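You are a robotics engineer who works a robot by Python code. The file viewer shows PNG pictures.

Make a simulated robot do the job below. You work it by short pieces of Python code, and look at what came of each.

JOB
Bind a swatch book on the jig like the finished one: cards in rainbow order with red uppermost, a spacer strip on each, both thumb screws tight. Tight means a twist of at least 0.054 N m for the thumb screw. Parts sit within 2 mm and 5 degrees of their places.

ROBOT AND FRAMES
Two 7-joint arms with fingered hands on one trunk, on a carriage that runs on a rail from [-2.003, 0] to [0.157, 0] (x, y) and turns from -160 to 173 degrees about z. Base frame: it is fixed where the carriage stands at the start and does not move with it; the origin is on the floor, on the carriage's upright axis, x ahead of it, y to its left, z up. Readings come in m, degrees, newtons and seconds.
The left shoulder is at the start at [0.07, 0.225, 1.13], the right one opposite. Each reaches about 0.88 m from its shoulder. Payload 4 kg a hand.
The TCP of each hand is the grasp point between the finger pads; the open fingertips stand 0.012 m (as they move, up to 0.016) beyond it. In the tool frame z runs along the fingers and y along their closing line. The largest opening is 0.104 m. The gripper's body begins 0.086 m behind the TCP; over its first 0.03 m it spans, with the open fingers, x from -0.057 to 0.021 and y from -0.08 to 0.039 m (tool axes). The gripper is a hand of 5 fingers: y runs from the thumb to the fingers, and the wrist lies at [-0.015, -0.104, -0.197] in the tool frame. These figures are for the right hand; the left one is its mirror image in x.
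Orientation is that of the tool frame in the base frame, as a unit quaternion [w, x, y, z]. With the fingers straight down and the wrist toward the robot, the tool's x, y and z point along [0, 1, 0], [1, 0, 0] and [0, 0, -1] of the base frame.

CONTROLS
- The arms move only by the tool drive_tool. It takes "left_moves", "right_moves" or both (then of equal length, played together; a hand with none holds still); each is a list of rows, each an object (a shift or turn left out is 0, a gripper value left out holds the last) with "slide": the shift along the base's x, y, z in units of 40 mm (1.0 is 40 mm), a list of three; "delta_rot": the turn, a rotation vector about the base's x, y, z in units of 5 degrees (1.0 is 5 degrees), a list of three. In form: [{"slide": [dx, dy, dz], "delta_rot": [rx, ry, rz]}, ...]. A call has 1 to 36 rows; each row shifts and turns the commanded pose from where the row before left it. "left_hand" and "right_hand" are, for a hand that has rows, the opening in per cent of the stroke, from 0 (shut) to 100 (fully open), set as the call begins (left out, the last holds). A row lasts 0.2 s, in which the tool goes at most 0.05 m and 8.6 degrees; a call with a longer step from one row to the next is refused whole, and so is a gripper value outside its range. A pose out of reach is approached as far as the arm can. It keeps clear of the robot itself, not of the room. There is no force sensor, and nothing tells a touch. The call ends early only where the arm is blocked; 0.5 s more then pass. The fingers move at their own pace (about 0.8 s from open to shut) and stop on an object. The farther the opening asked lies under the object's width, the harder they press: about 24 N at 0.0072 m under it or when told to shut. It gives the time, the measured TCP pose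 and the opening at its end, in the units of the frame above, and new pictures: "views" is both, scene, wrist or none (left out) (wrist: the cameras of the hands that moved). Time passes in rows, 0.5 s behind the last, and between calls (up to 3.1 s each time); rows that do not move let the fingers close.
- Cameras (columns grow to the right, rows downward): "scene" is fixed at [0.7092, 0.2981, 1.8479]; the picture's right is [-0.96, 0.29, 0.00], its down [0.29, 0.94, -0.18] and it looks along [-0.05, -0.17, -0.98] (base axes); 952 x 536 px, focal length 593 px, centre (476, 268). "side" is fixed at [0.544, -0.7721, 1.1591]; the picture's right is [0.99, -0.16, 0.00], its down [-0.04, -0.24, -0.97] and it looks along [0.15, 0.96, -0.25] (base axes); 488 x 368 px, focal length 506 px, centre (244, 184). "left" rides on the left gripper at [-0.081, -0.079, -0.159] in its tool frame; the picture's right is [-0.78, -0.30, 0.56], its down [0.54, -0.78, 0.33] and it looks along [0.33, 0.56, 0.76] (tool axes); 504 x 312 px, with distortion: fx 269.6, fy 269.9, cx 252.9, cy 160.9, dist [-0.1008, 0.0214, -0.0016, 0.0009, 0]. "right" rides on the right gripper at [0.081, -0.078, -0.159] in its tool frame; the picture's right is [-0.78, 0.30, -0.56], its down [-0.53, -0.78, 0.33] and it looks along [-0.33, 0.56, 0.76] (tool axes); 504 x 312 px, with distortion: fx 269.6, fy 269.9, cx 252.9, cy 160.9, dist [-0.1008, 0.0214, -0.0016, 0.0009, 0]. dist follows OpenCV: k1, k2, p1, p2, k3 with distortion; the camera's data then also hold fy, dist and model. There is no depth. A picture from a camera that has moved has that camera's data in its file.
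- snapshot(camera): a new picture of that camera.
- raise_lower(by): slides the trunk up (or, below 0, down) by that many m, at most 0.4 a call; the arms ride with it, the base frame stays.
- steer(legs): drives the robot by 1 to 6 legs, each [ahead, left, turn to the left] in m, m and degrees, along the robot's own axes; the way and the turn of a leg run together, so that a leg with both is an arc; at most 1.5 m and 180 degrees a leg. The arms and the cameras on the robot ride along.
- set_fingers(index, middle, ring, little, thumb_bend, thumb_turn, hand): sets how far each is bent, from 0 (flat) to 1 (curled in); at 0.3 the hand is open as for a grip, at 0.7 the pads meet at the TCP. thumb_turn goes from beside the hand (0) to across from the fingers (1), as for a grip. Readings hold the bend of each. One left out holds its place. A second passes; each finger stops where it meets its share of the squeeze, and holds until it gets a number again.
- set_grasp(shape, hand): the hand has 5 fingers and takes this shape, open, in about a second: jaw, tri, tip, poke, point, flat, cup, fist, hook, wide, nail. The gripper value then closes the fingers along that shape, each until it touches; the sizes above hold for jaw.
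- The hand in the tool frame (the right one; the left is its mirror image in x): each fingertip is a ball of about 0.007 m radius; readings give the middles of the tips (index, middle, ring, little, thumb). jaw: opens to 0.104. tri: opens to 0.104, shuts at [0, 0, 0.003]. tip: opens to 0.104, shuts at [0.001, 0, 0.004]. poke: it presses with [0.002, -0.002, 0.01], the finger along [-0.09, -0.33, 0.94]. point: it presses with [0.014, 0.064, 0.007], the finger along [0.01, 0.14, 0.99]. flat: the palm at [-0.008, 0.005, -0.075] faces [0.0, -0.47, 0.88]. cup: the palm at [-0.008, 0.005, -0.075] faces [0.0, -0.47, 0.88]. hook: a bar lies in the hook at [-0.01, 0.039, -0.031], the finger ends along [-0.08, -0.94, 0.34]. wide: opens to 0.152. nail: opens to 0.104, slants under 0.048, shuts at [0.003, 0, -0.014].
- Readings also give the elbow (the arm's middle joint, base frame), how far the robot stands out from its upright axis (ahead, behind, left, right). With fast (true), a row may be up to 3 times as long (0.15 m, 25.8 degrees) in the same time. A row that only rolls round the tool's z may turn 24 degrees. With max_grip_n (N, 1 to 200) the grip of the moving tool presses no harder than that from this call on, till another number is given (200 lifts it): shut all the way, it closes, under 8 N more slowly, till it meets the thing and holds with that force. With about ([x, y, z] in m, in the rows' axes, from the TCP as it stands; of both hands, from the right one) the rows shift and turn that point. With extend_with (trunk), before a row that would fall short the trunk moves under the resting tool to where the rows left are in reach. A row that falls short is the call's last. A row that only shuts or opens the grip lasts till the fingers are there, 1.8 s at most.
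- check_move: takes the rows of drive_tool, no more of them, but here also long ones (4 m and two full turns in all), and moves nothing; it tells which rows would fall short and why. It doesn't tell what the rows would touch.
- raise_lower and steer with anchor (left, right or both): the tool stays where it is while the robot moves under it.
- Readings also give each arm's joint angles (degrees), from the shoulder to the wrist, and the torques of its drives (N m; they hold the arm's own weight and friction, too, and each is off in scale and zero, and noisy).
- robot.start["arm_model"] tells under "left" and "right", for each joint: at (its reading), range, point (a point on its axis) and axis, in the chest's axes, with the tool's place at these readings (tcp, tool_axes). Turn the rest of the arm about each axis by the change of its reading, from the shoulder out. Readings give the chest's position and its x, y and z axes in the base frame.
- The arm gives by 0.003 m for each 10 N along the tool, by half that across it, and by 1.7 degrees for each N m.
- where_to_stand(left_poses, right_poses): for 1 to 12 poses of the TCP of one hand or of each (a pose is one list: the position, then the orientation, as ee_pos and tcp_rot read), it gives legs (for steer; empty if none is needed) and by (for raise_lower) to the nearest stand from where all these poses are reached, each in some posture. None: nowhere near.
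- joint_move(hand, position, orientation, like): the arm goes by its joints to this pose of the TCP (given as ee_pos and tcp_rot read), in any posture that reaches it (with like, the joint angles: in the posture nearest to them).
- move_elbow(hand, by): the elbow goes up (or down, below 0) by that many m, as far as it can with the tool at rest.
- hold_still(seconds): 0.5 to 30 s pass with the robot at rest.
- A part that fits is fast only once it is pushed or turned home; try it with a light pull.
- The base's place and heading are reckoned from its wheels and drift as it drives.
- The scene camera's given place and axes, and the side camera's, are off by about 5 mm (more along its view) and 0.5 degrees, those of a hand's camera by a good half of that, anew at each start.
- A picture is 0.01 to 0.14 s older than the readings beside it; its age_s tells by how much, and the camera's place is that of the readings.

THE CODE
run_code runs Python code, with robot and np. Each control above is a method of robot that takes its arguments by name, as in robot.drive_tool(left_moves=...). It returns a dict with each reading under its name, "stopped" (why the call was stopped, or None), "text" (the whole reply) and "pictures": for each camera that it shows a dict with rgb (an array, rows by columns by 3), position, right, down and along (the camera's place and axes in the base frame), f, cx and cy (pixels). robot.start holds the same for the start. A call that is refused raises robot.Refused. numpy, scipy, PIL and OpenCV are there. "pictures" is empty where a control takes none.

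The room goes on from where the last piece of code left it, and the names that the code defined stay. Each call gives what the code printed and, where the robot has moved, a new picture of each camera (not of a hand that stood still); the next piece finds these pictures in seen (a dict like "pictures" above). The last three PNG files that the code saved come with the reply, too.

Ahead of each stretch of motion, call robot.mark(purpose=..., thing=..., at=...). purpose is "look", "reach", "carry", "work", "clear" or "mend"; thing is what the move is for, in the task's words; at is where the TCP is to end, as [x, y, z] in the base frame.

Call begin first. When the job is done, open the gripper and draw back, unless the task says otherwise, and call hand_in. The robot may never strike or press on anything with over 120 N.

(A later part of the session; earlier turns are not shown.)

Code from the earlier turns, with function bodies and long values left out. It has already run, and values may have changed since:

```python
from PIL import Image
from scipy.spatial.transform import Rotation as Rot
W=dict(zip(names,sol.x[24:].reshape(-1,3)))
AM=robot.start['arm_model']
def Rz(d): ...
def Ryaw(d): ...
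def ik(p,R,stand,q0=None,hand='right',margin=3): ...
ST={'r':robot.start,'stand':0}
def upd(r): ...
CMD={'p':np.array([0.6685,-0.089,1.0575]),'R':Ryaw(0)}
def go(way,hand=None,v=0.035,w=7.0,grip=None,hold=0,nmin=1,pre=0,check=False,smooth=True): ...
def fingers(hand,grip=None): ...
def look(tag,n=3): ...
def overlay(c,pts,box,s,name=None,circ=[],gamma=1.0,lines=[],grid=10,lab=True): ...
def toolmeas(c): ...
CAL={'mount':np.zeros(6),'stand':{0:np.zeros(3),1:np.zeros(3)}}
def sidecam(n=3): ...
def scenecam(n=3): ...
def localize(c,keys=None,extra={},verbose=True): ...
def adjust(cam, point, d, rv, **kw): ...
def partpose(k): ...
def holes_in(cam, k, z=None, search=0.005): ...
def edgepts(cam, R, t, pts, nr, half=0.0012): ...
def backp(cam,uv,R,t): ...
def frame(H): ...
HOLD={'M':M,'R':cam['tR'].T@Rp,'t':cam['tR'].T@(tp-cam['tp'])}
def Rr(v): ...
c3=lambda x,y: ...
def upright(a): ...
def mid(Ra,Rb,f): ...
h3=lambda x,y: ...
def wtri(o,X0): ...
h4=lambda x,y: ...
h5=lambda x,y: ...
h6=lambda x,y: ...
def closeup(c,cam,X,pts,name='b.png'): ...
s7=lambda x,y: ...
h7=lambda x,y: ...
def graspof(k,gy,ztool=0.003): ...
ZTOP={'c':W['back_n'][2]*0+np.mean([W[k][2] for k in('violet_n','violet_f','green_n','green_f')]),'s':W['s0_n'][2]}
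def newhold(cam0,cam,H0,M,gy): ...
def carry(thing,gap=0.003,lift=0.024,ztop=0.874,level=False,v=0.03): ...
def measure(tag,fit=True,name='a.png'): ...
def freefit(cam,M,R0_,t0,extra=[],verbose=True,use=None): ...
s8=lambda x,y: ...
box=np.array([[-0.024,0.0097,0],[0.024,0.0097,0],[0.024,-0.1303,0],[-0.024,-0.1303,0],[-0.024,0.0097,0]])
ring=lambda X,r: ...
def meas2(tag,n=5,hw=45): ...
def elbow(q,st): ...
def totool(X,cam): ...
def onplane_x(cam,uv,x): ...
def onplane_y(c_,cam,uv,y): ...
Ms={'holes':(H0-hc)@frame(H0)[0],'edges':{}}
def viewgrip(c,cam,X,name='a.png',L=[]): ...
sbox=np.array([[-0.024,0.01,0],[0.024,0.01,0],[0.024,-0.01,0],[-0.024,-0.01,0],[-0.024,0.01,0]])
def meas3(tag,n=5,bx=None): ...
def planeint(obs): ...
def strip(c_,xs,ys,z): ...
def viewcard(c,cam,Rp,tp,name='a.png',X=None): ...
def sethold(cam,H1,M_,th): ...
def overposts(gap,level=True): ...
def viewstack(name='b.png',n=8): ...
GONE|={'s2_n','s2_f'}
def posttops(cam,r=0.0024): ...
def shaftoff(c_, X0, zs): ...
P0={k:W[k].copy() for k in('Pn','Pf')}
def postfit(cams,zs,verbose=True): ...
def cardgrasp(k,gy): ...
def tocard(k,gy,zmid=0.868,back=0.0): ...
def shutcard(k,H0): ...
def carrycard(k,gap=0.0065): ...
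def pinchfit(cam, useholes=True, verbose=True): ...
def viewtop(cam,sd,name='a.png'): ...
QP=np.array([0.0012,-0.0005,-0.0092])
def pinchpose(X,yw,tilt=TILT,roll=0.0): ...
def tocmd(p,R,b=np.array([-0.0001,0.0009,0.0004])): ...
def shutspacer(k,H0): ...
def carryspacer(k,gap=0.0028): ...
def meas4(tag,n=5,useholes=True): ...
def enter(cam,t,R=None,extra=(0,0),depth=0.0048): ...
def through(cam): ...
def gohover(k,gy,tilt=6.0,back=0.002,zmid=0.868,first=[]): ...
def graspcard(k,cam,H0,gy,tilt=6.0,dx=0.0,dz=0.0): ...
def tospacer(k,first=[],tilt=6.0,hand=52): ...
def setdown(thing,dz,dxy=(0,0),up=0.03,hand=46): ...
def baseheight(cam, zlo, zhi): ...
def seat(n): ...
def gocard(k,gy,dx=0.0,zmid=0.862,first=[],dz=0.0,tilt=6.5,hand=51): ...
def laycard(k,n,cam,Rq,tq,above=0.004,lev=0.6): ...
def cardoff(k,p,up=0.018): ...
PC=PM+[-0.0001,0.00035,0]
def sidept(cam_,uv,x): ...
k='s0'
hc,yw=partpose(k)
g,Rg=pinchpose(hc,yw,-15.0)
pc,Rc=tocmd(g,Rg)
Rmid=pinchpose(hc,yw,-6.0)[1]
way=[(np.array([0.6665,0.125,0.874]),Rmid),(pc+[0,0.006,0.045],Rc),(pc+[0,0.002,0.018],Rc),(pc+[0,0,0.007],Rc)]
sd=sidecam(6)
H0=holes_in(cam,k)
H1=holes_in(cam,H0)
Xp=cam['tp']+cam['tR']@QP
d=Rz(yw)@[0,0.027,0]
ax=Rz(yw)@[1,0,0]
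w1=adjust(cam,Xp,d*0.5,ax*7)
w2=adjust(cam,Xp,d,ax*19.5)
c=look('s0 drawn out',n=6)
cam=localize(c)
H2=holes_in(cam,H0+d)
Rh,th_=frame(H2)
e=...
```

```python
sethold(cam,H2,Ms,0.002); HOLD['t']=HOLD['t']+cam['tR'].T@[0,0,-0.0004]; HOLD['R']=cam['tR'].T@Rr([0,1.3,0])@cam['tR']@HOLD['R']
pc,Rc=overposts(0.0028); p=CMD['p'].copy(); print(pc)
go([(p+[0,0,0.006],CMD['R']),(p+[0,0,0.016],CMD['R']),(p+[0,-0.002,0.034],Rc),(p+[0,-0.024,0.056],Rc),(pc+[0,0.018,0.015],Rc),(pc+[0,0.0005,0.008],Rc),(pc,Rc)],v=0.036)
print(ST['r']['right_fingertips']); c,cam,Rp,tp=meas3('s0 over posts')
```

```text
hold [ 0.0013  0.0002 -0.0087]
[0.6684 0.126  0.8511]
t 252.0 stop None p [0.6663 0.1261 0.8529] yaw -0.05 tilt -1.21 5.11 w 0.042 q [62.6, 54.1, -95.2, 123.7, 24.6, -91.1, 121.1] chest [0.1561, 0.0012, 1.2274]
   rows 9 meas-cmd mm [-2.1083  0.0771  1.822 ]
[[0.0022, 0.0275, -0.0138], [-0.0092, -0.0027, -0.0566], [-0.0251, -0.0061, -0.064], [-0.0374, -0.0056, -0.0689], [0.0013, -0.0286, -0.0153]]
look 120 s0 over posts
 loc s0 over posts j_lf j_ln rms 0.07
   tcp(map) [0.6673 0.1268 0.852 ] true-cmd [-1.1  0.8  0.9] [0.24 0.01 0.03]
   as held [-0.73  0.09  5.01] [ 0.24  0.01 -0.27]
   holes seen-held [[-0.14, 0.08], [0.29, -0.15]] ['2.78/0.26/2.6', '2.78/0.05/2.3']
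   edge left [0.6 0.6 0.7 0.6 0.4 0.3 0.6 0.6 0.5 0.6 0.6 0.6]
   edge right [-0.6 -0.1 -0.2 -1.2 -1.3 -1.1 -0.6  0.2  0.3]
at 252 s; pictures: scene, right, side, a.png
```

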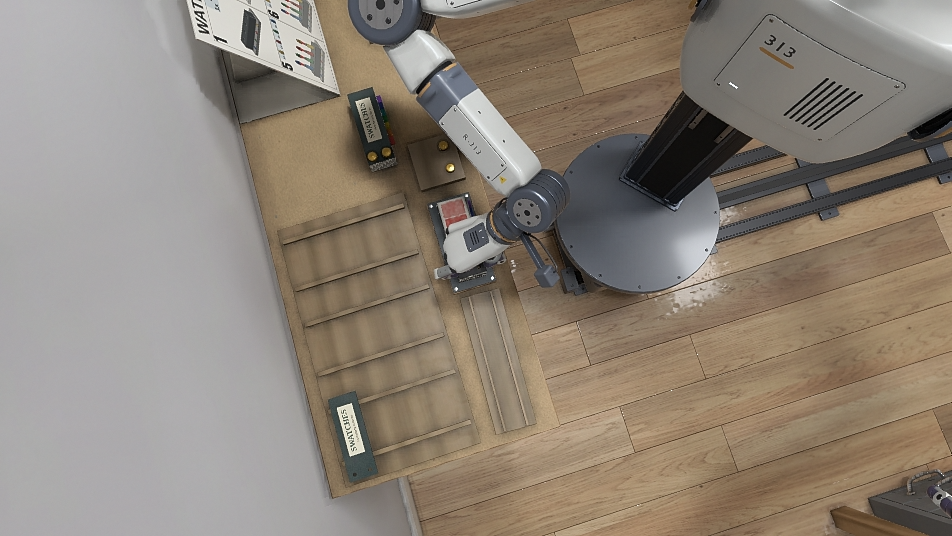

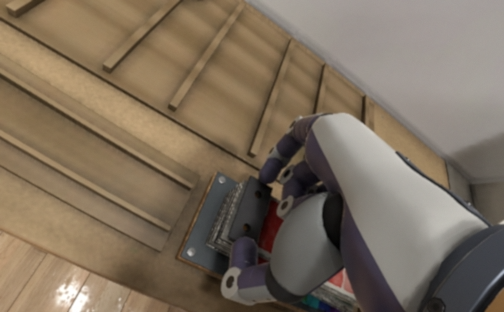

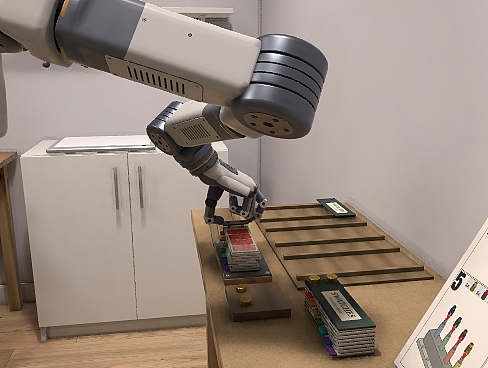

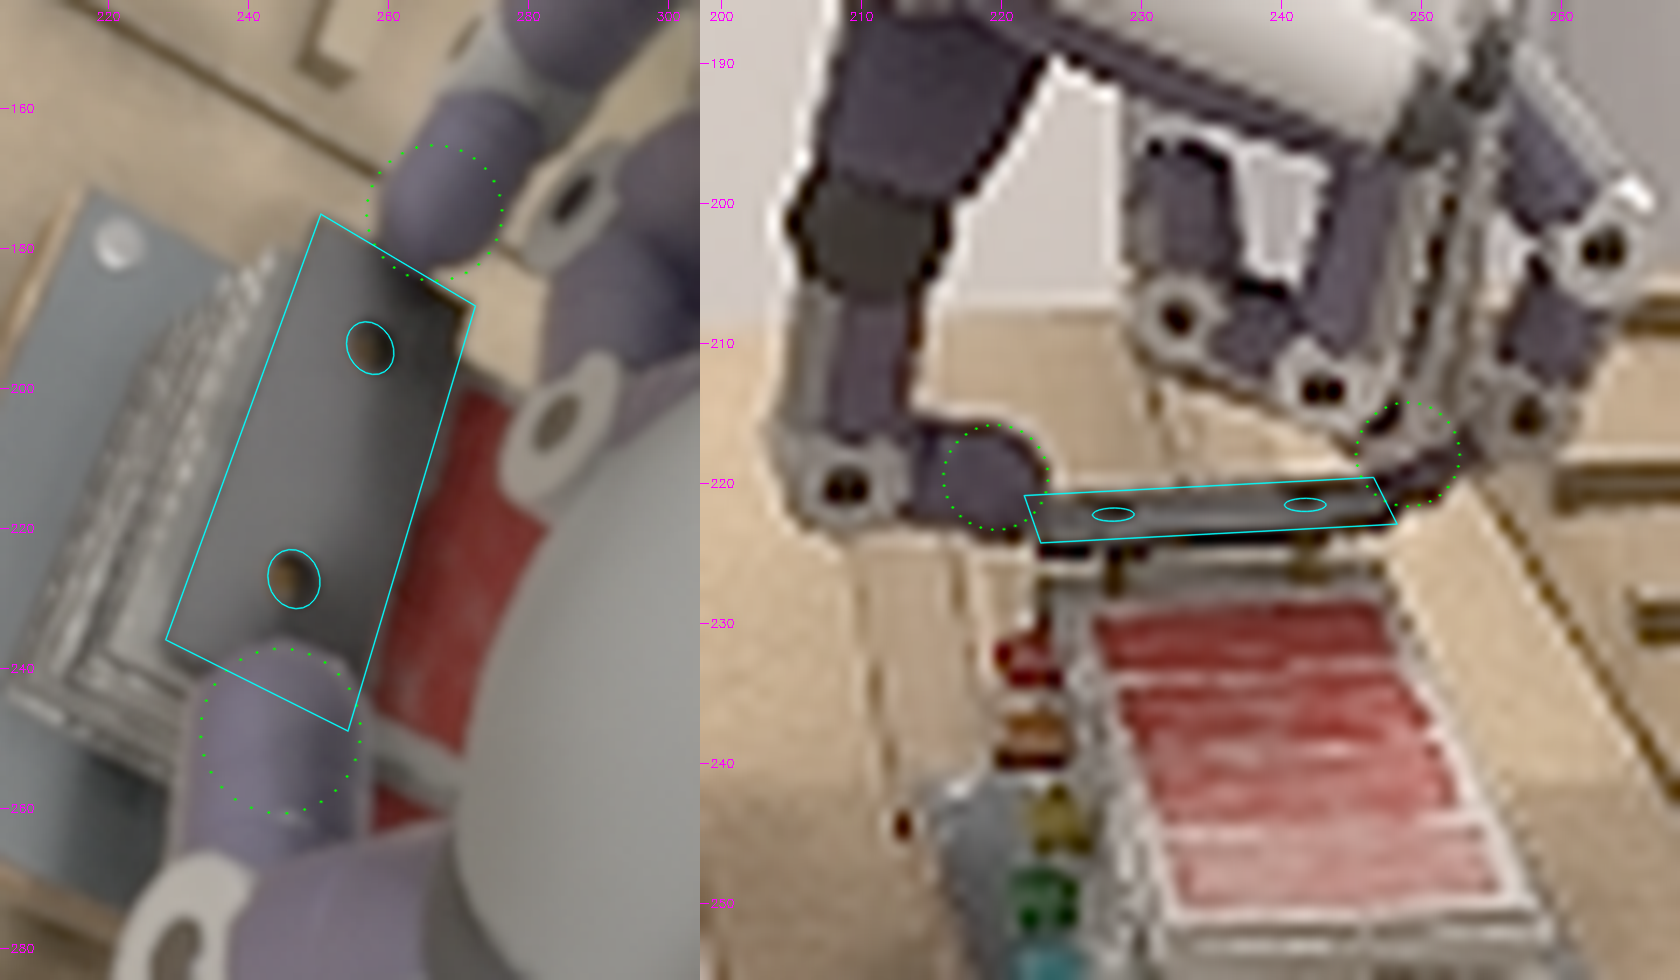

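```python
enter(cam,tp,Rp,extra=(0,0),depth=0.0011)
c,cam,Rp,tp=meas3('s0 entered'); print(through(cam)); Image.fromarray(posttops(cam)).save('b.png')
```

```text
shift mm [0.29 0.01] yaw 0
t 253.1 stop None p [0.6679 0.1274 0.8493] yaw -0.15 tilt -1.45 5.19 w 0.042 q [62.1, 53.8, -95.3, 123.0, 23.9, -90.7, 121.2] chest [0.1555, 0.0011, 1.2275]
   rows 4 meas-cmd mm [-0.8005  1.3667  4.1854]
look 121 s0 entered
 loc s0 entered j_lf j_ln rms 0.04
   tcp(map) [0.6687 0.1277 0.8473] true-cmd [0.  1.8 2.1] [ 0.29 -0.17 -0.03]
   as held [0.68 1.04 0.28] [ 0.29 -0.17 -0.33]
   holes seen-held [[-0.33, 0.4], [0.81, 0.16]] ['2.92/0.35/2.3', '2.41/0.41/1.6']
   edge left [1.  0.8 0.9 0.8 0.8 0.9 0.8 0.7 0.7 0.5 0.6 0.4]
   edge right [ 0.8  0.  -0.1 -1.   0.7  0.3 -0.4 -1.  -0.9]
[0.3456006944179535, 0.2467014044523239]
at 253 s; pictures: scene, right, side, a.png, b.png
```

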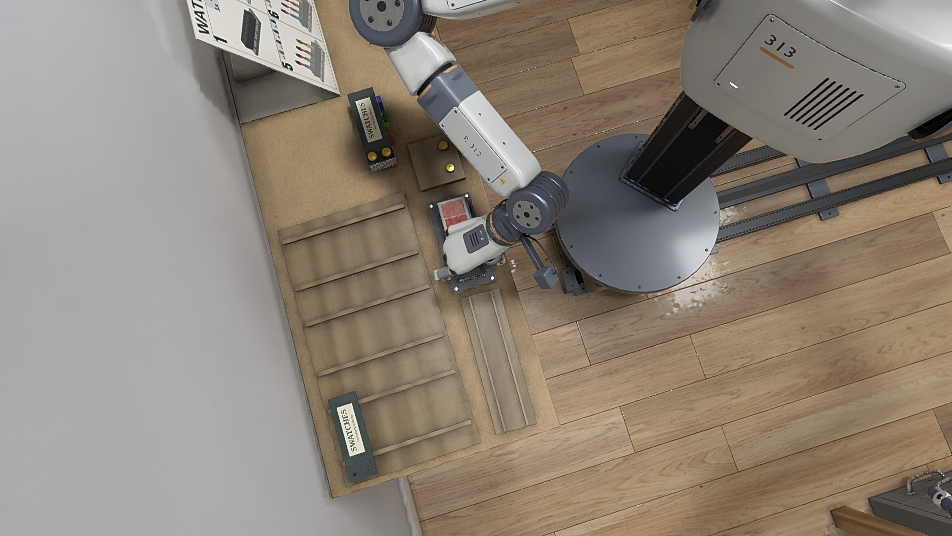

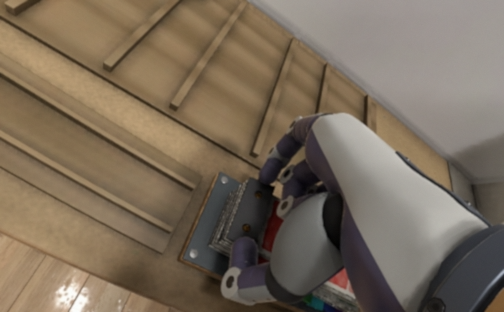

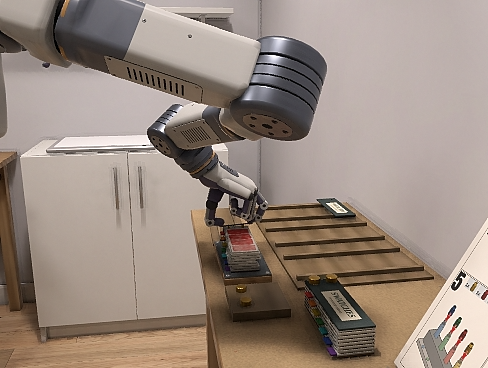

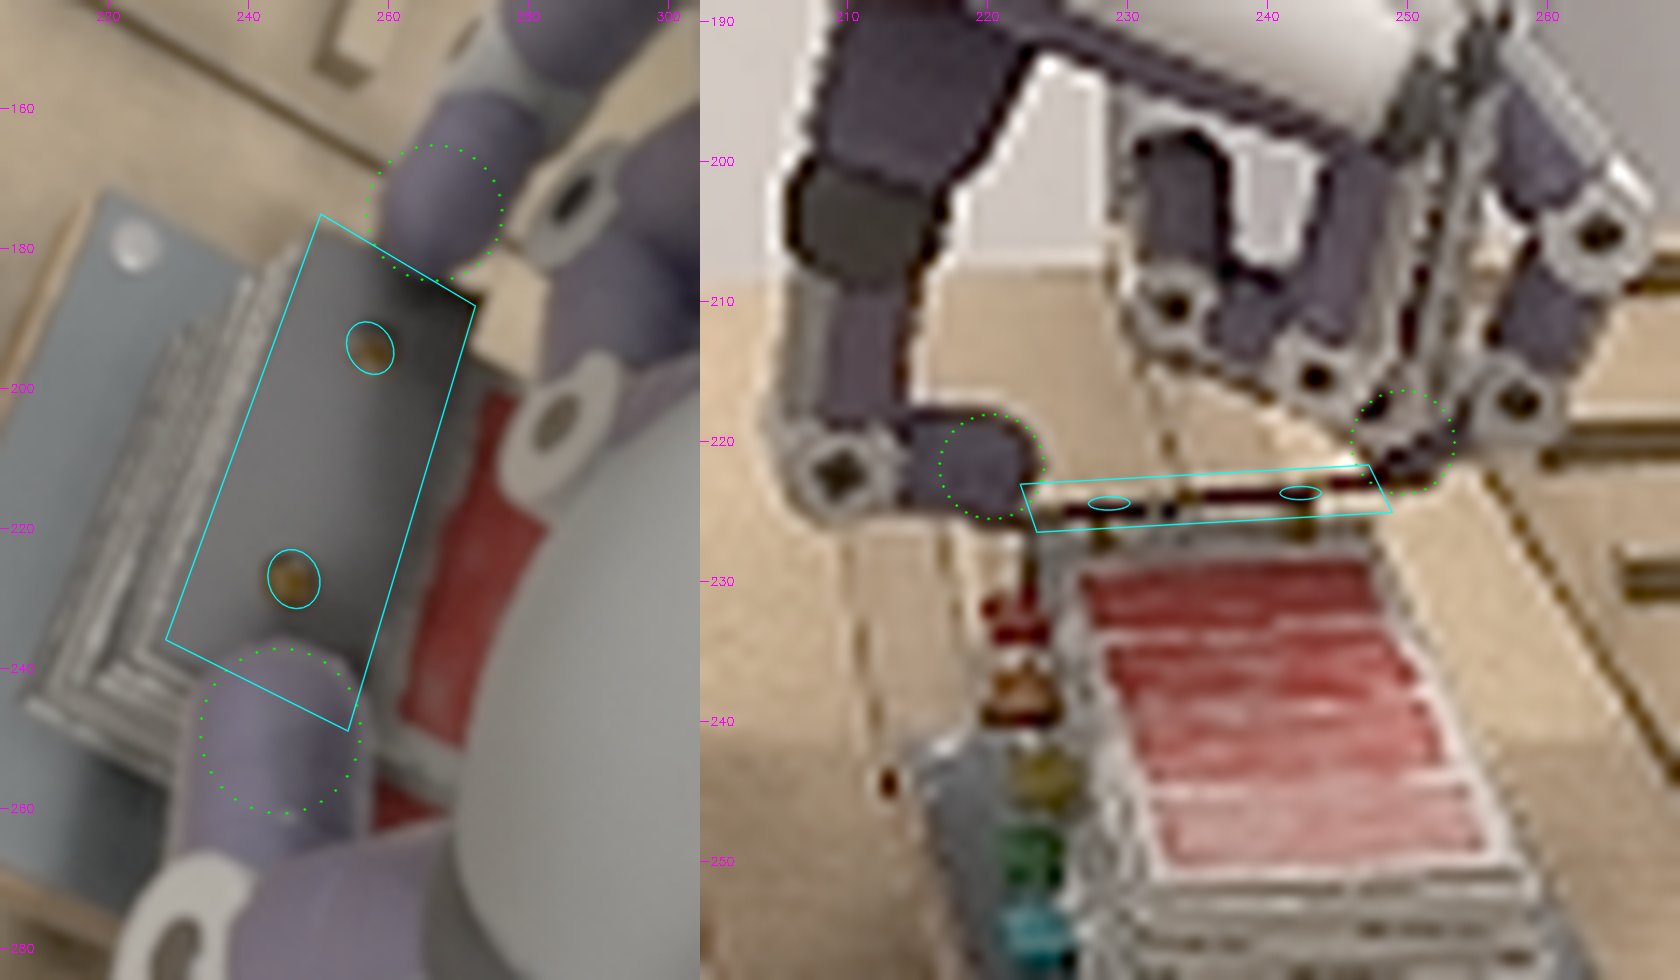

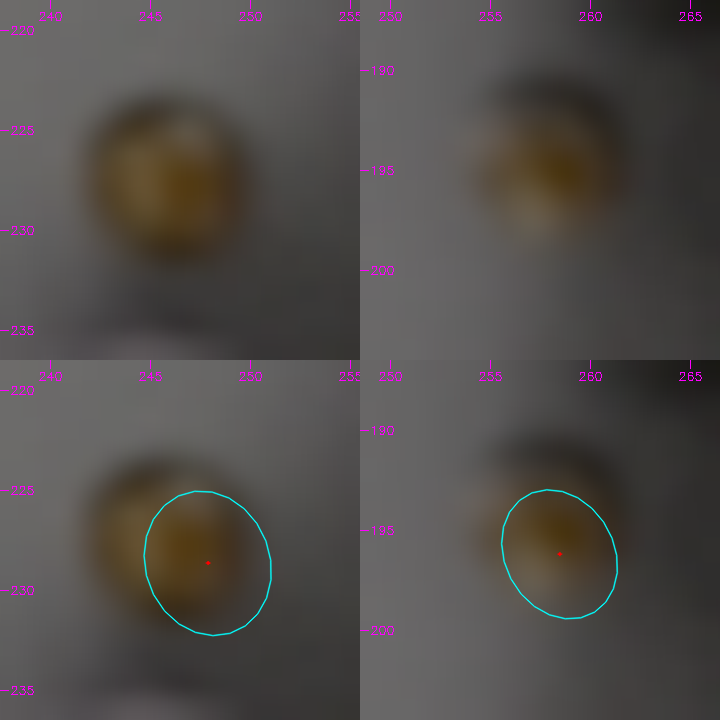

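```python
robot.mark(purpose='carry',thing='spacer strip',at=[0.668,0.126,0.846])
w1=adjust(cam,tp,[0,-0.0002,0.0022],[2,0,0]); w2=adjust(cam,tp,[-0.0002,-0.0007,0.0019],[8,0,0]); w3=adjust(cam,tp,[-0.0002,-0.0006,0.0003],[10,0,0])
go([w1,w2,w3],nmin=5,w=4)
c,cam,Rp,tp=meas3('s0 entered 2'); print(through(cam)); Image.fromarray(posttops(cam)).save('b.png')
```

```text
t 254.7 stop None p [0.6671 0.1265 0.8468] yaw -0.33 tilt -1.26 14.96 w 0.0411 q [58.4, 59.0, -94.9, 125.9, 16.3, -82.0, 127.5] chest [0.1561, 0.0012, 1.2274]
   rows 5 meas-cmd mm [-1.4005 -0.3913  1.3516]
look 122 s0 entered 2
 loc s0 entered 2 j_lf j_ln rms 0.11
   tcp(map) [0.667  0.1275 0.8461] true-cmd [-1.5  0.7  0.7] [0.12 0.02 0.05]
   as held [-0.98 -0.56 -0.88] [10.12  0.05 -0.25]
   holes seen-held [[0.31, 0.54], [0.01, 0.52]] ['2.12/0.39/3.5', '2.73/0.36/3.2']
   edge left [0.9 1.3 0.9 1.4 1.  1.2 0.8 0.6 1.  0.7 0.6 0.5]
   edge right [-1.  -0.  -0.1 -0.2 -0.3 -1.4 -0.7 -1.4 -0.3]
[0.3894592821598053, 0.3341822028160095]
at 255 s; pictures: scene, right, side, a.png, b.png
```

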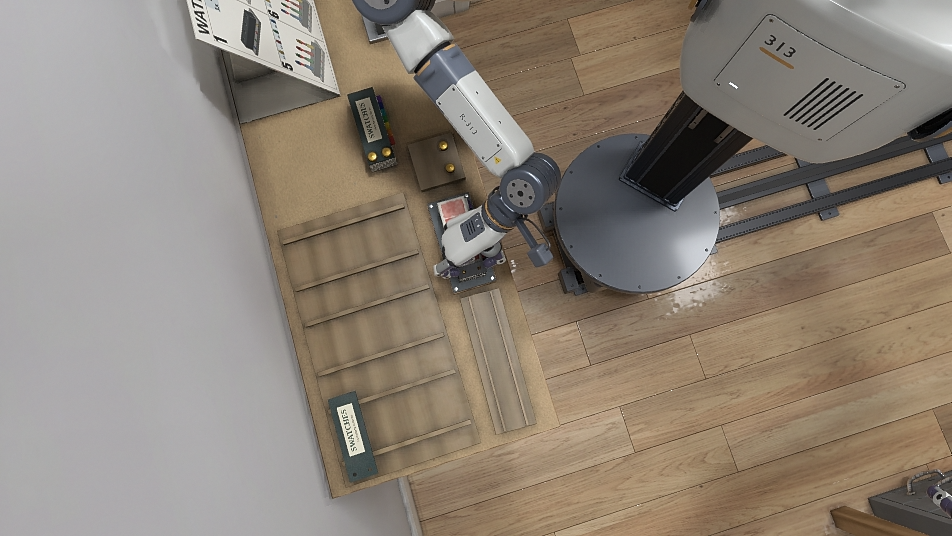

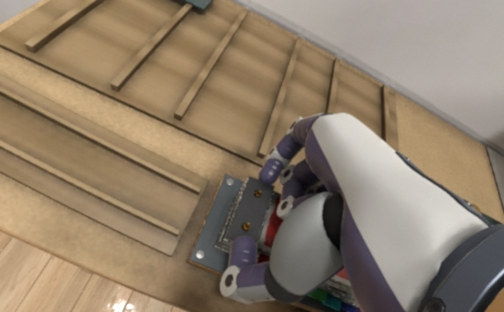

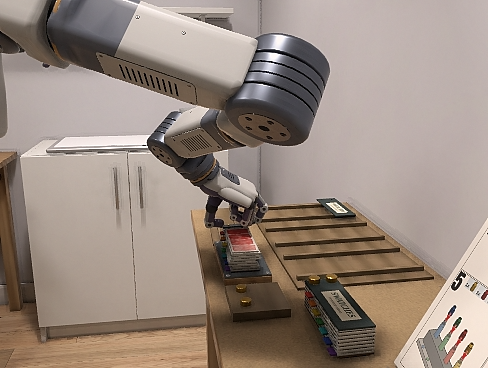

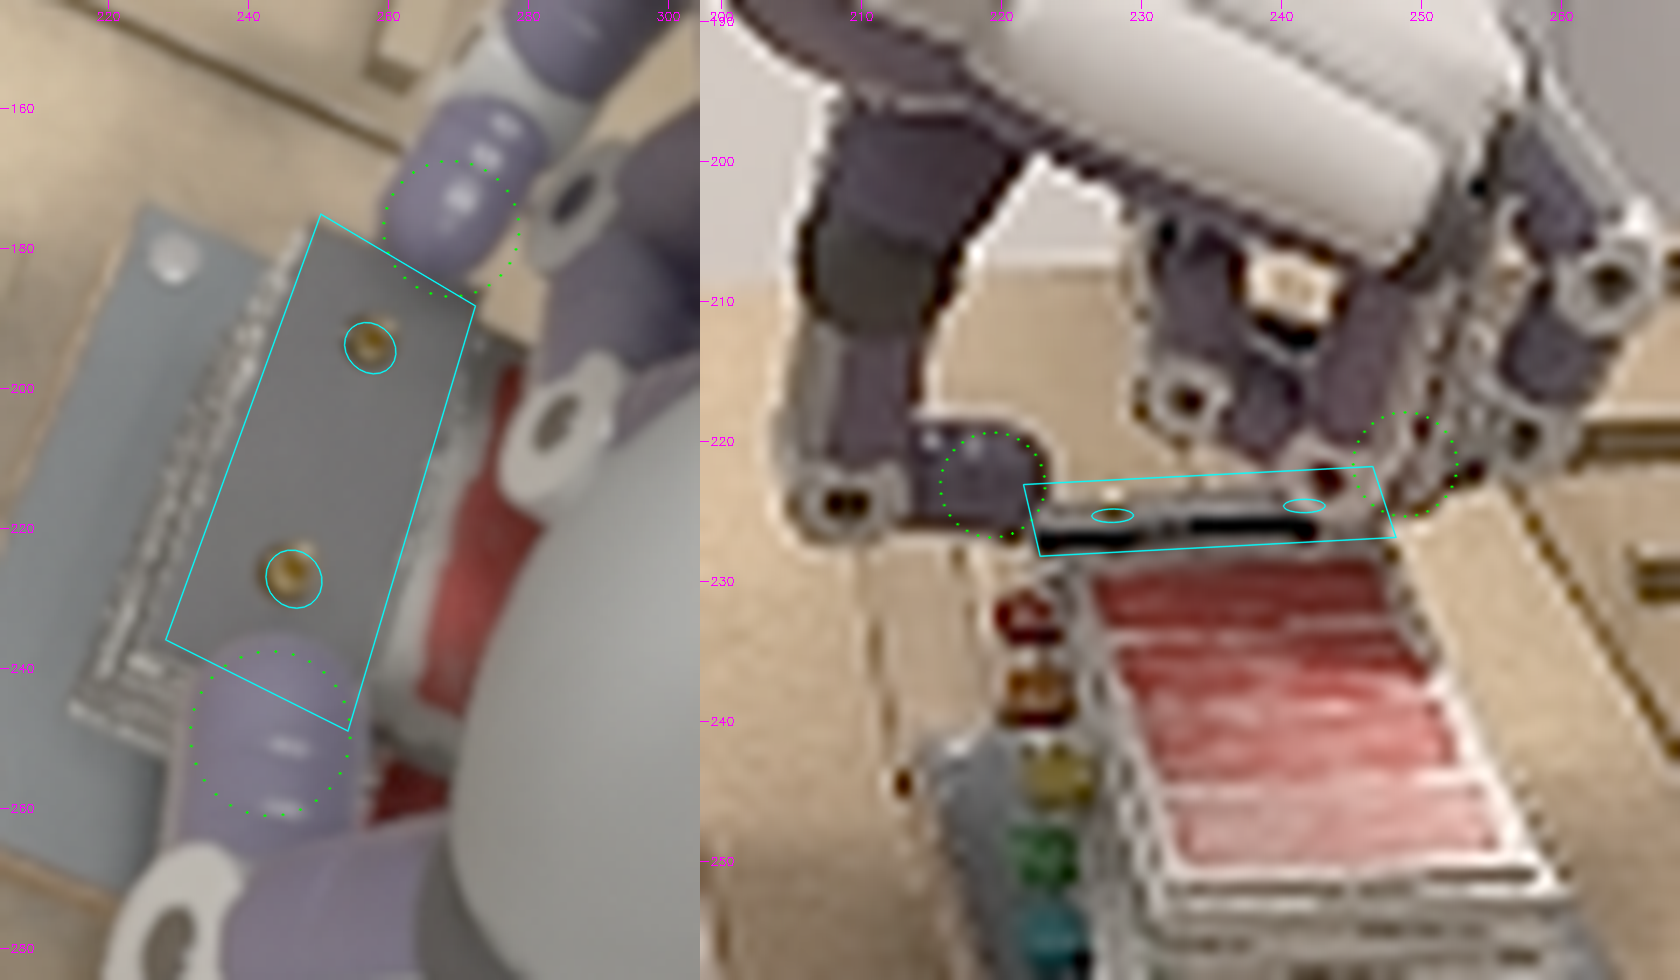

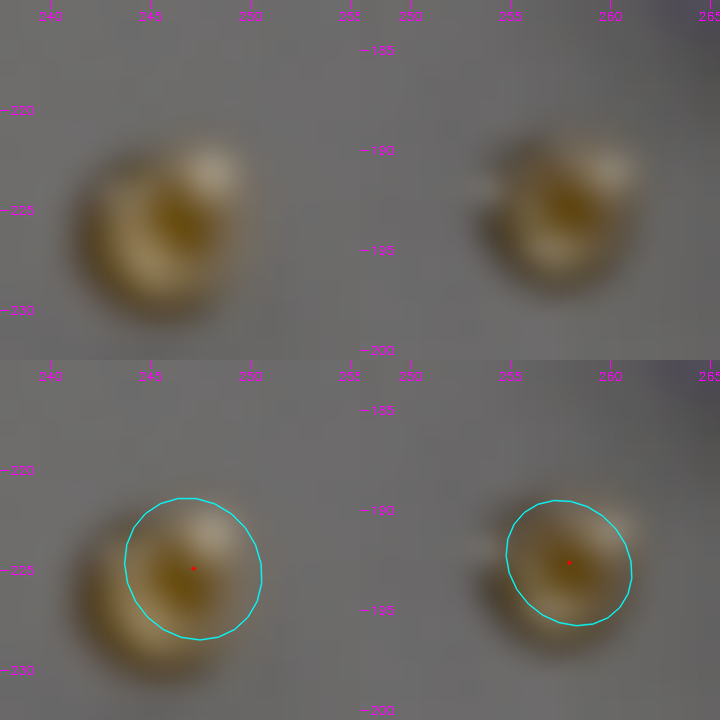

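```python
p=CMD['p'].copy(); robot.mark(purpose='clear',thing='spacer strip',at=[float(x) for x in p+[0,0,0.02]])
Rn=pinchpose(PC,0,8.0)[1]
go([(p+[0,0,0.008],CMD['R']),(p+[0,0.003,0.024],Rn)],hand=46,pre=1,v=0.012)
c=look('s0 placed',n=5); cam=localize(c); sd=sidecam(6); viewtop(cam,sd); Image.fromarray(posttops(cam)).save('b.png')
```

```text
t 256.6 stop None p [0.6688 0.13   0.8697] yaw 0.16 tilt -0.09 8.36 w 0.0483 q [63.7, 56.6, -93.8, 125.7, 25.9, -88.5, 121.1] chest [0.1568, 0.0008, 1.2293]
   rows 4 meas-cmd mm [0.2995 0.1087 0.2516]
look 123 s0 placed
 loc s0 placed j_lf j_ln rms 0.09
   tcp(map) [0.6687 0.1308 0.8701] true-cmd [0.2 1.1 0.7] [ 0.21 -0.07  0.17]
at 257 s; pictures: scene, right, side, a.png, b.png
```

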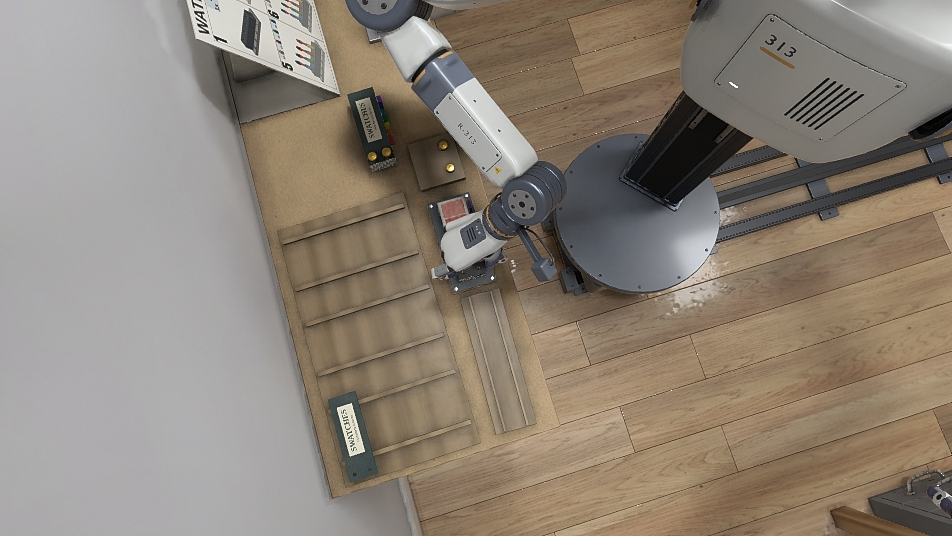

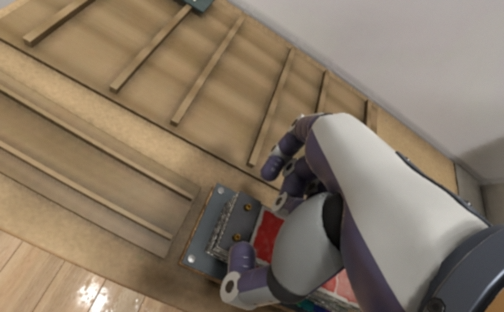

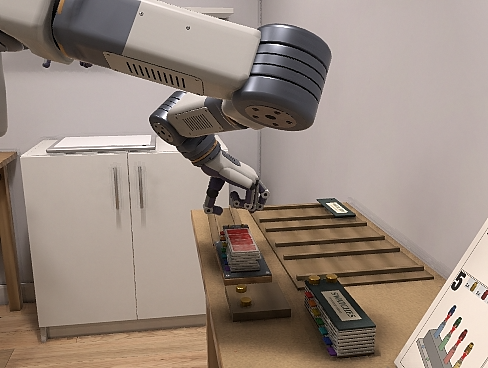

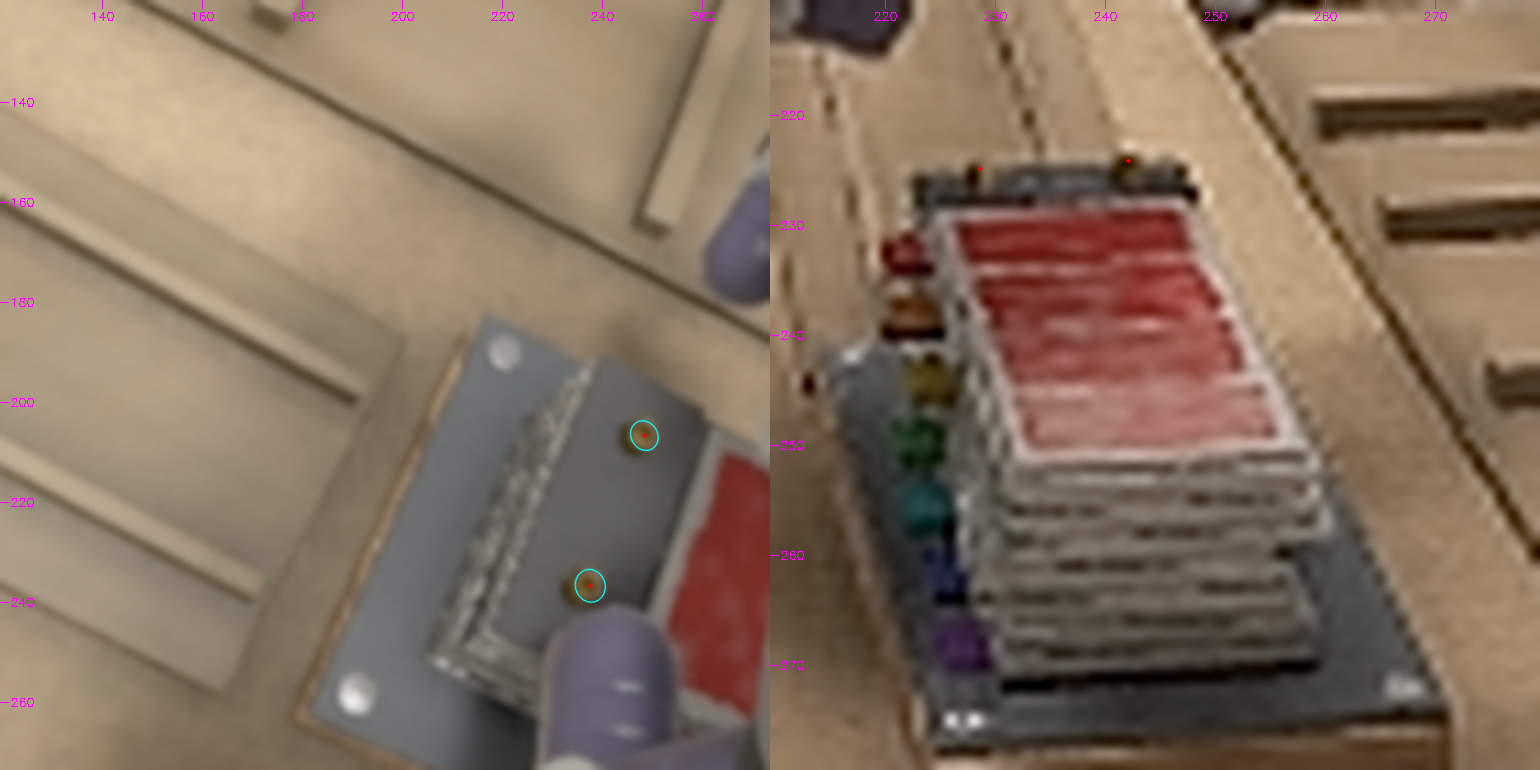

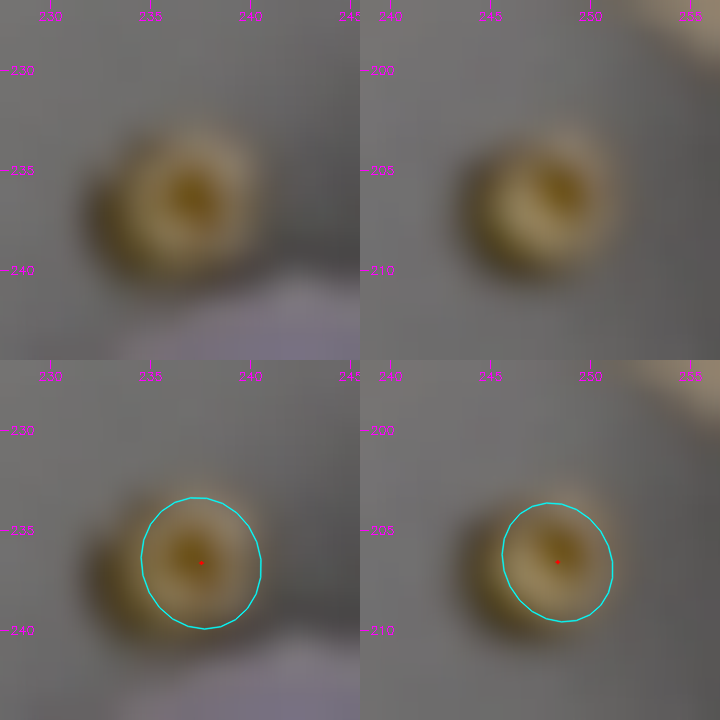

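```python
k='front'; hb,yb=partpose(k); print(hb,yb,ZTOP); X=hb+Rz(yb)@[0,-0.056,0]; g,Rg=pinchpose(X,yb,6.5); pc,Rc=tocmd(g,Rg); print(pc)
go([(np.array([0.80,0.235,0.872]),Rc),(pc+[-0.008,-0.004,0.034],Rc),(pc+[0,0,0.016],Rc),(pc,Rc)],v=0.04,check=True)
q0=ST['r']['right_joint angles']
for h in (41.6,46,50,55,60):
    for cz in (1.228,1.18):
        q,e=ik(g,Rg,(0.156,h,cz),q0); q2,e2=ik(*pinchpose([0.668,0.07,0.86],0,6.5),(0.156,h,cz),q0); q3,e3=ik(*pinchpose([0.6486,-0.1115,0.82],0,0),(0.156,h,cz),q0)
        print(h,cz,np.round(q),round(e,4),'|',np.round(q2),round(e2,4),'|',np.round(q3),round(e3,4))
print(AM['right']['range'])
sc=scenecam(8); sd=sidecam(8)
Rh,th_=frame(np.array([W['front_n'],W['front_f']]))
a=overlay(sc,{k:W[k] for k in('front_n','front_f')},(300,380,410,500),8,None,lines=[box@Rh.T+th_],lab=False); b=overlay(sd,{k:W[k] for k in('front_n','front_f')},(305,180,365,240),16,None,lines=[box@Rh.T+th_],lab=False)
Image.fromarray(np.hstack([a,b])).save('a.png')
```

```text
[0.9352 0.3922 0.818 ] 0.9041632250370598 {'c': np.float64(0.8175223491499802), 's': np.float64(0.8163807323166631)}
[0.9367 0.3352 0.8083]
right hand would fall short: row 11 (row 11: the arm is stretched; short by 0.016 m and 0.0 degrees; the last pose is in reach with the trunk moved by -0.05 m; with extend_with the robot looks for a place from which the rows are in reach)
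right fingertips at the last pose, as now bent (base frame): [[0.967, 0.336, 0.823], [0.933, 0.322, 0.854], [0.93, 0.305, 0.86], [0.929, 0.293, 0.866], [0.904, 0.335, 0.823]]
41.6 1.228 [ 70.   5. -93.  11.  58. -42.  68.] 0.0087 | [ 61.  65. -97. 130.  21. -84. 121.] 0.0001 | [  50.   90. -108.  135.    2.  -68.  123.] 0.0
41.6 1.18 [ 74.   9. -86.  19.  51. -50.  68.] 0.0001 | [ 65.  68. -94. 135.  28. -88. 118.] 0.0001 | [  56.   97. -106.  141.   10.  -68.  116.] 0.0043
46 1.228 [ 69.  15. -87.  21.  50. -47.  73.] 0.0001 | [ 59.  71. -97. 133.  20. -84. 124.] 0.0 | [  47.   95. -110.  136.   -1.  -67.  129.] 0.0
46 1.18 [ 73.  22. -87.  35.  49. -55.  76.] 0.0 | [ 64.  74. -94. 138.  27. -87. 120.] 0.0 | [  55.  103. -109.  141.    7.  -64.  119.] 0.0094
50 1.228 [ 69.  26. -88.  35.  48. -50.  80.] 0.0 | [ 57.  77. -98. 135.  19. -83. 127.] 0.0 | [  45.   99. -112.  137.   -5.  -66.  134.] 0.0
50 1.18 [ 73.  31. -88.  44.  48. -56.  81.] 0.0 | [ 62.  80. -95. 140.  26. -86. 122.] 0.0 | [  53.  108. -112.  141.    3.  -61.  124.] 0.0122
55 1.228 [ 68.  36. -89.  45.  47. -52.  86.] 0.0 | [ 55.  84. -99. 137.  17. -81. 131.] 0.0001 | [  42.  103. -116.  137.  -10.  -65.  142.] 0.0
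55 1.18 [ 72.  40. -88.  52.  47. -58.  85.] 0.0001 | [ 63.  88. -97. 141.  26. -83. 124.] 0.0071 | [  50.  114. -116.  141.   -4.  -57.  131.] 0.0131
60 1.228 [ 67.  46. -90.  52.  47. -52.  90.] 0.0001 | [  53.   90. -101.  139.   14.  -79.  135.] 0.0 | [  39.  105. -120.  137.  -15.  -65.  150.] 0.0
60 1.18 [ 71.  50. -89.  59.  47. -58.  88.] 0.0 | [  64.   95. -101.  141.   26.  -79.  125.] 0.0174 | [  47.  118. -121.  141.  -11.  -56.  139.] 0.0113
[[-66.0, 170.0], [-23.0, 147.0], [-147.0, 147.0], [2.0, 144.0], [-164.0, 164.0], [-115.0, 115.0], [-172.0, 172.0]]
at 257 s; pictures: scene, side, a.png
```

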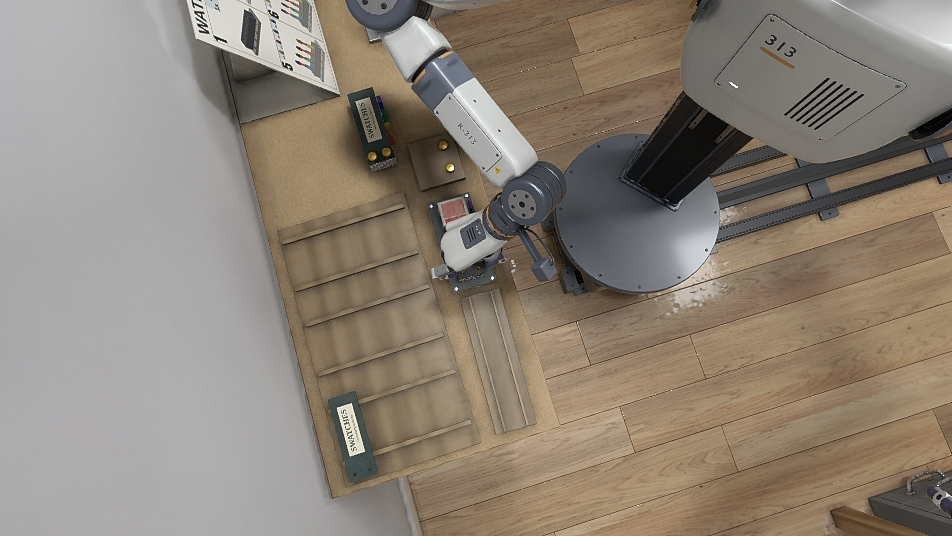

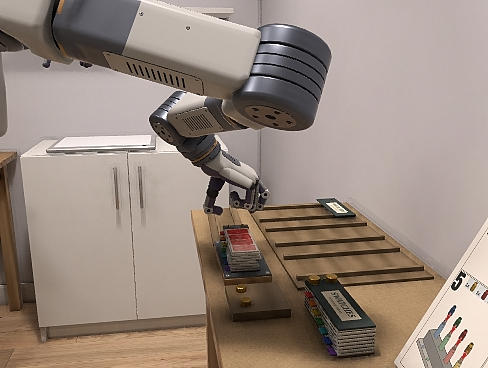

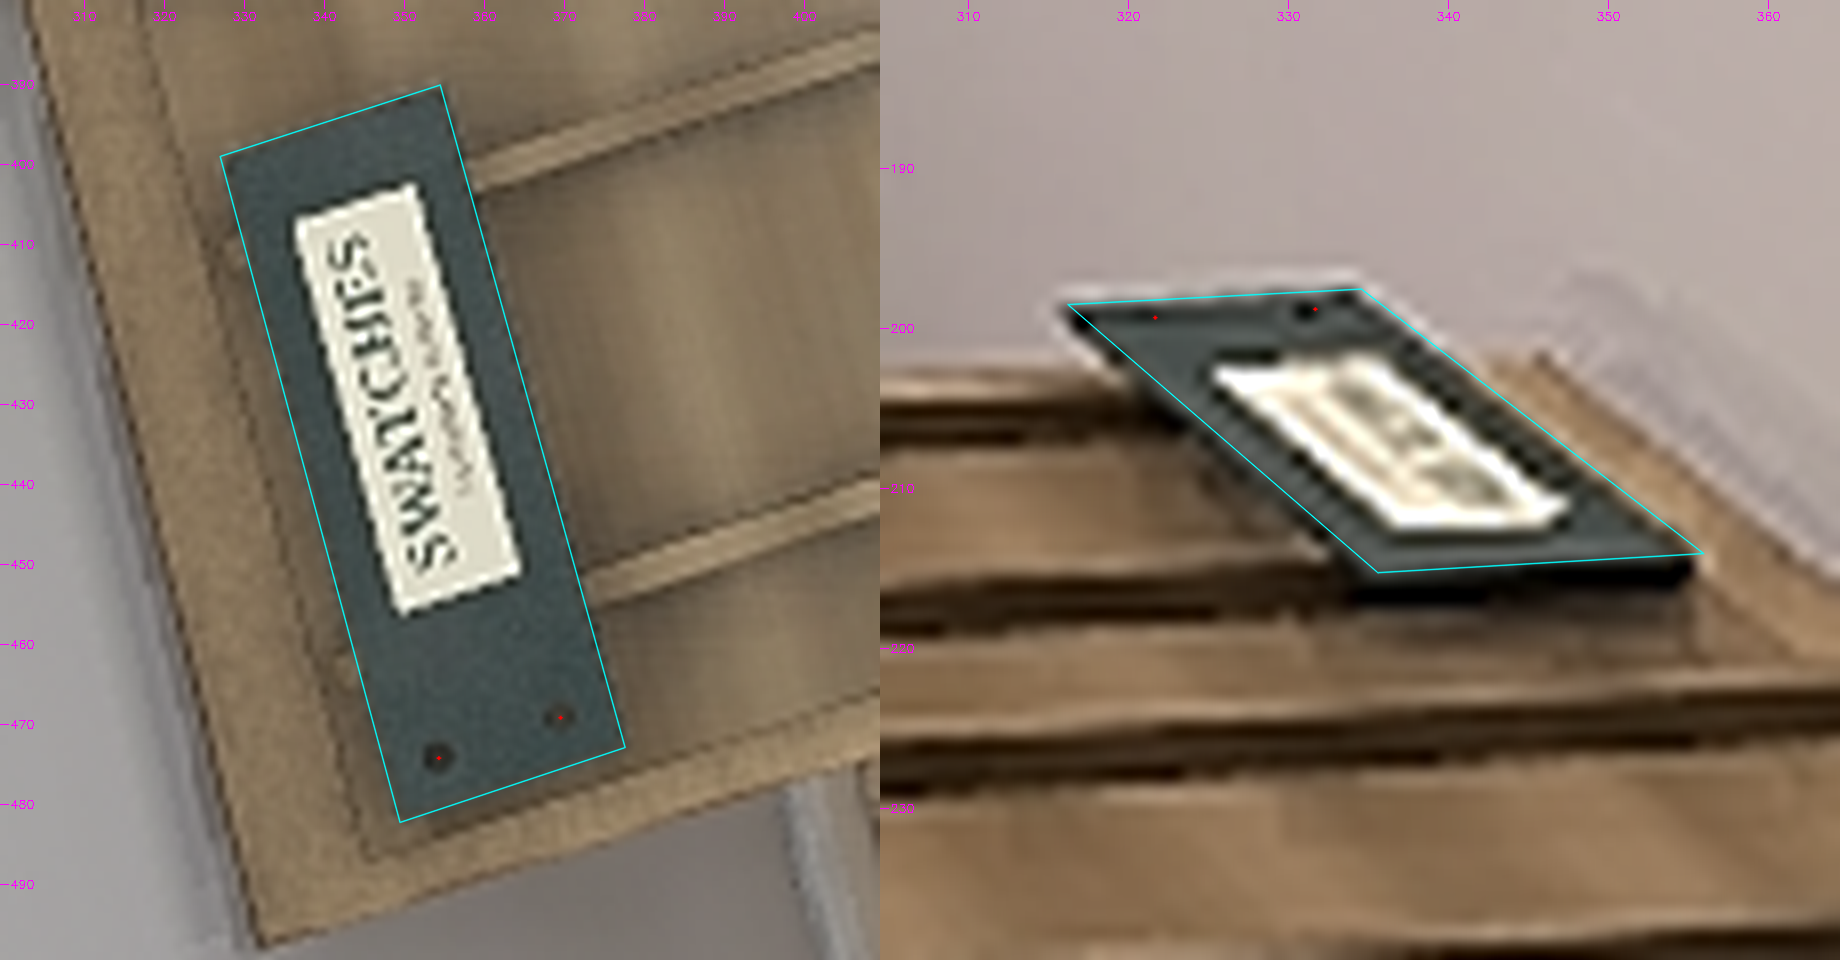

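```python
q0=np.array(ST['r']['right_joint angles'])
for h in (41.6,51.0):
    print('heading',h)
    for sgn,rng in((1,range(0,271,30)),(-1,range(-30,-121,-30))):
        q=ik(np.array([0.668,0.127,0.868]),Ryaw(0),(0.156,h,1.228),q0)[0]
        for y in rng:
            for yy in np.linspace(y-sgn*30,y,7)[1:] if y else [0]:
                q,e=ik(np.array([0.668,0.127,0.868]),Ryaw(yy),(0.156,h,1.228),q)
            print('  ',y,np.round(q),round(e,4))
import textwrap
```

```text
heading 41.6
   0 [ 66.  52. -94. 123.  31. -96. 117.] 0.0
   30 [ 69.  62. -99. 126.  26. -72.  92.] 0.0
   60 [  74.   69. -104.  123.   35.  -45.   59.] 0.0
   90 [  85.   69. -115.  114.   74.  -27.    1.] 0.0001
   120 [  83.   65. -110.  103.  115.  -40.  -60.] 0.0
   150 [  81.   57. -105.   92.  125.  -61.  -90.] 0.0
   180 [  81.   48. -105.   84.  123.  -79. -112.] 0.0
   210 [  83.   41. -107.   81.  117.  -92. -132.] 0.0
   240 [  85.   35. -111.   84.  106.  -99. -152.] 0.0
   270 [  83.   34. -108.   92.   90. -104. -169.] 0.0009
   -30 [  64.   44.  -89.  114.   43. -112.  140.] 0.0
   -60 [  74.   38.  -98.  103.   67. -112.  169.] 0.0001
   -90 [  74.   36.  -94.   82.   83. -112.  169.] 0.0546
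   -120 [  97.   22. -144.   65.  138.  -91.  169.] 0.0752
heading 51.0
   0 [ 63.  65. -95. 129.  31. -95. 122.] 0.0001
   30 [ 65.  76. -99. 132.  22. -70.  97.] 0.0
   60 [  67.   84. -101.  129.   30.  -43.   63.] 0.0
   90 [  73.   85. -104.  120.   72.  -27.    1.] 0.0001
   120 [  74.   80. -102.  109.  112.  -40.  -59.] 0.0
   150 [ 75.  73. -99.  99. 122. -60. -89.] 0.0
   180 [  76.   64.  -99.   92.  120.  -78. -110.] 0.0
   210 [  78.   56. -101.   90.  113.  -91. -129.] 0.0
   240 [  80.   51. -104.   93.  103. -100. -147.] 0.0
   270 [  82.   49. -108.  100.   90. -103. -165.] 0.0
   -30 [  61.   57.  -88.  121.   45. -111.  146.] 0.0
   -60 [  69.   53.  -93.  110.   66. -112.  169.] 0.0091
   -90 [  65.   52.  -84.   93.   80. -112.  169.] 0.0642
   -120 [  98.   38. -144.   73.  134.  -89.  169.] 0.0866
at 257 s; pictures: none, as the robot has not moved
```

```python
k='front'; robot.mark(purpose='reach',thing='front cover',at=[0.9365,0.3352,0.8083])
r0=ST['r']; r=robot.steer(legs=[[0,0,9.5]]); upd(r); print(r['robot x, y, heading'],r['chest axes'])
h0=np.degrees(np.arctan2(r0['chest axes'][0][1],r0['chest axes'][0][0])); h1=np.degrees(np.arctan2(r['chest axes'][0][1],r['chest axes'][0][0])); print(h0,h1)
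c0=np.array([0.1563,0,0]); pr=c0+Rz(h1-h0)@(CMD['p']-c0); Rrot=Rz(h1-h0)@CMD['R']
ST['stand']=3; CAL['stand'][3]=np.zeros(3)
c=look('turned',n=5); tmp,tmR=toolmeas(c); print('rotated cmd',pr,'meas',tmp,np.array(r['right_ee_pos']),Rot.from_matrix(tmR@Rrot.T).as_rotvec(degrees=True))
cam=localize(c); Image.fromarray(overlay(cam,{k:W[k] for k in W if k not in GONE},(0,0,504,312),3,None,grid=0)).save('a.png')
```

```text
t 258.1 stop None p [0.6403 0.2124 0.8711] yaw 9.67 tilt -0.14 8.37 w 0.0483 q [63.7, 56.6, -93.8, 125.7, 25.9, -88.5, 121.1] chest [0.1563, 0.0011, 1.2293]
[0.1548, -0.0009, 51.0] [[0.6302, 0.7764, 0.0001], [-0.7764, 0.6302, -0.0006], [-0.0005, 0.0003, 1.0]]
41.59880424437123 50.933934358989546
look 124 turned
rotated cmd [0.6406 0.2113 0.8694] meas [0.6499 0.1851 0.8705] [0.6403 0.2124 0.8711] [ 0.2664 -0.0926 -2.9094]
 loc turned  rms 0.00
   tcp(map) [0.6492 0.1839 0.8705] true-cmd [-19.3  54.1   1.1] [ 0.24 -0.1   6.42]
at 258 s; pictures: scene, right, left, side, a.png
```

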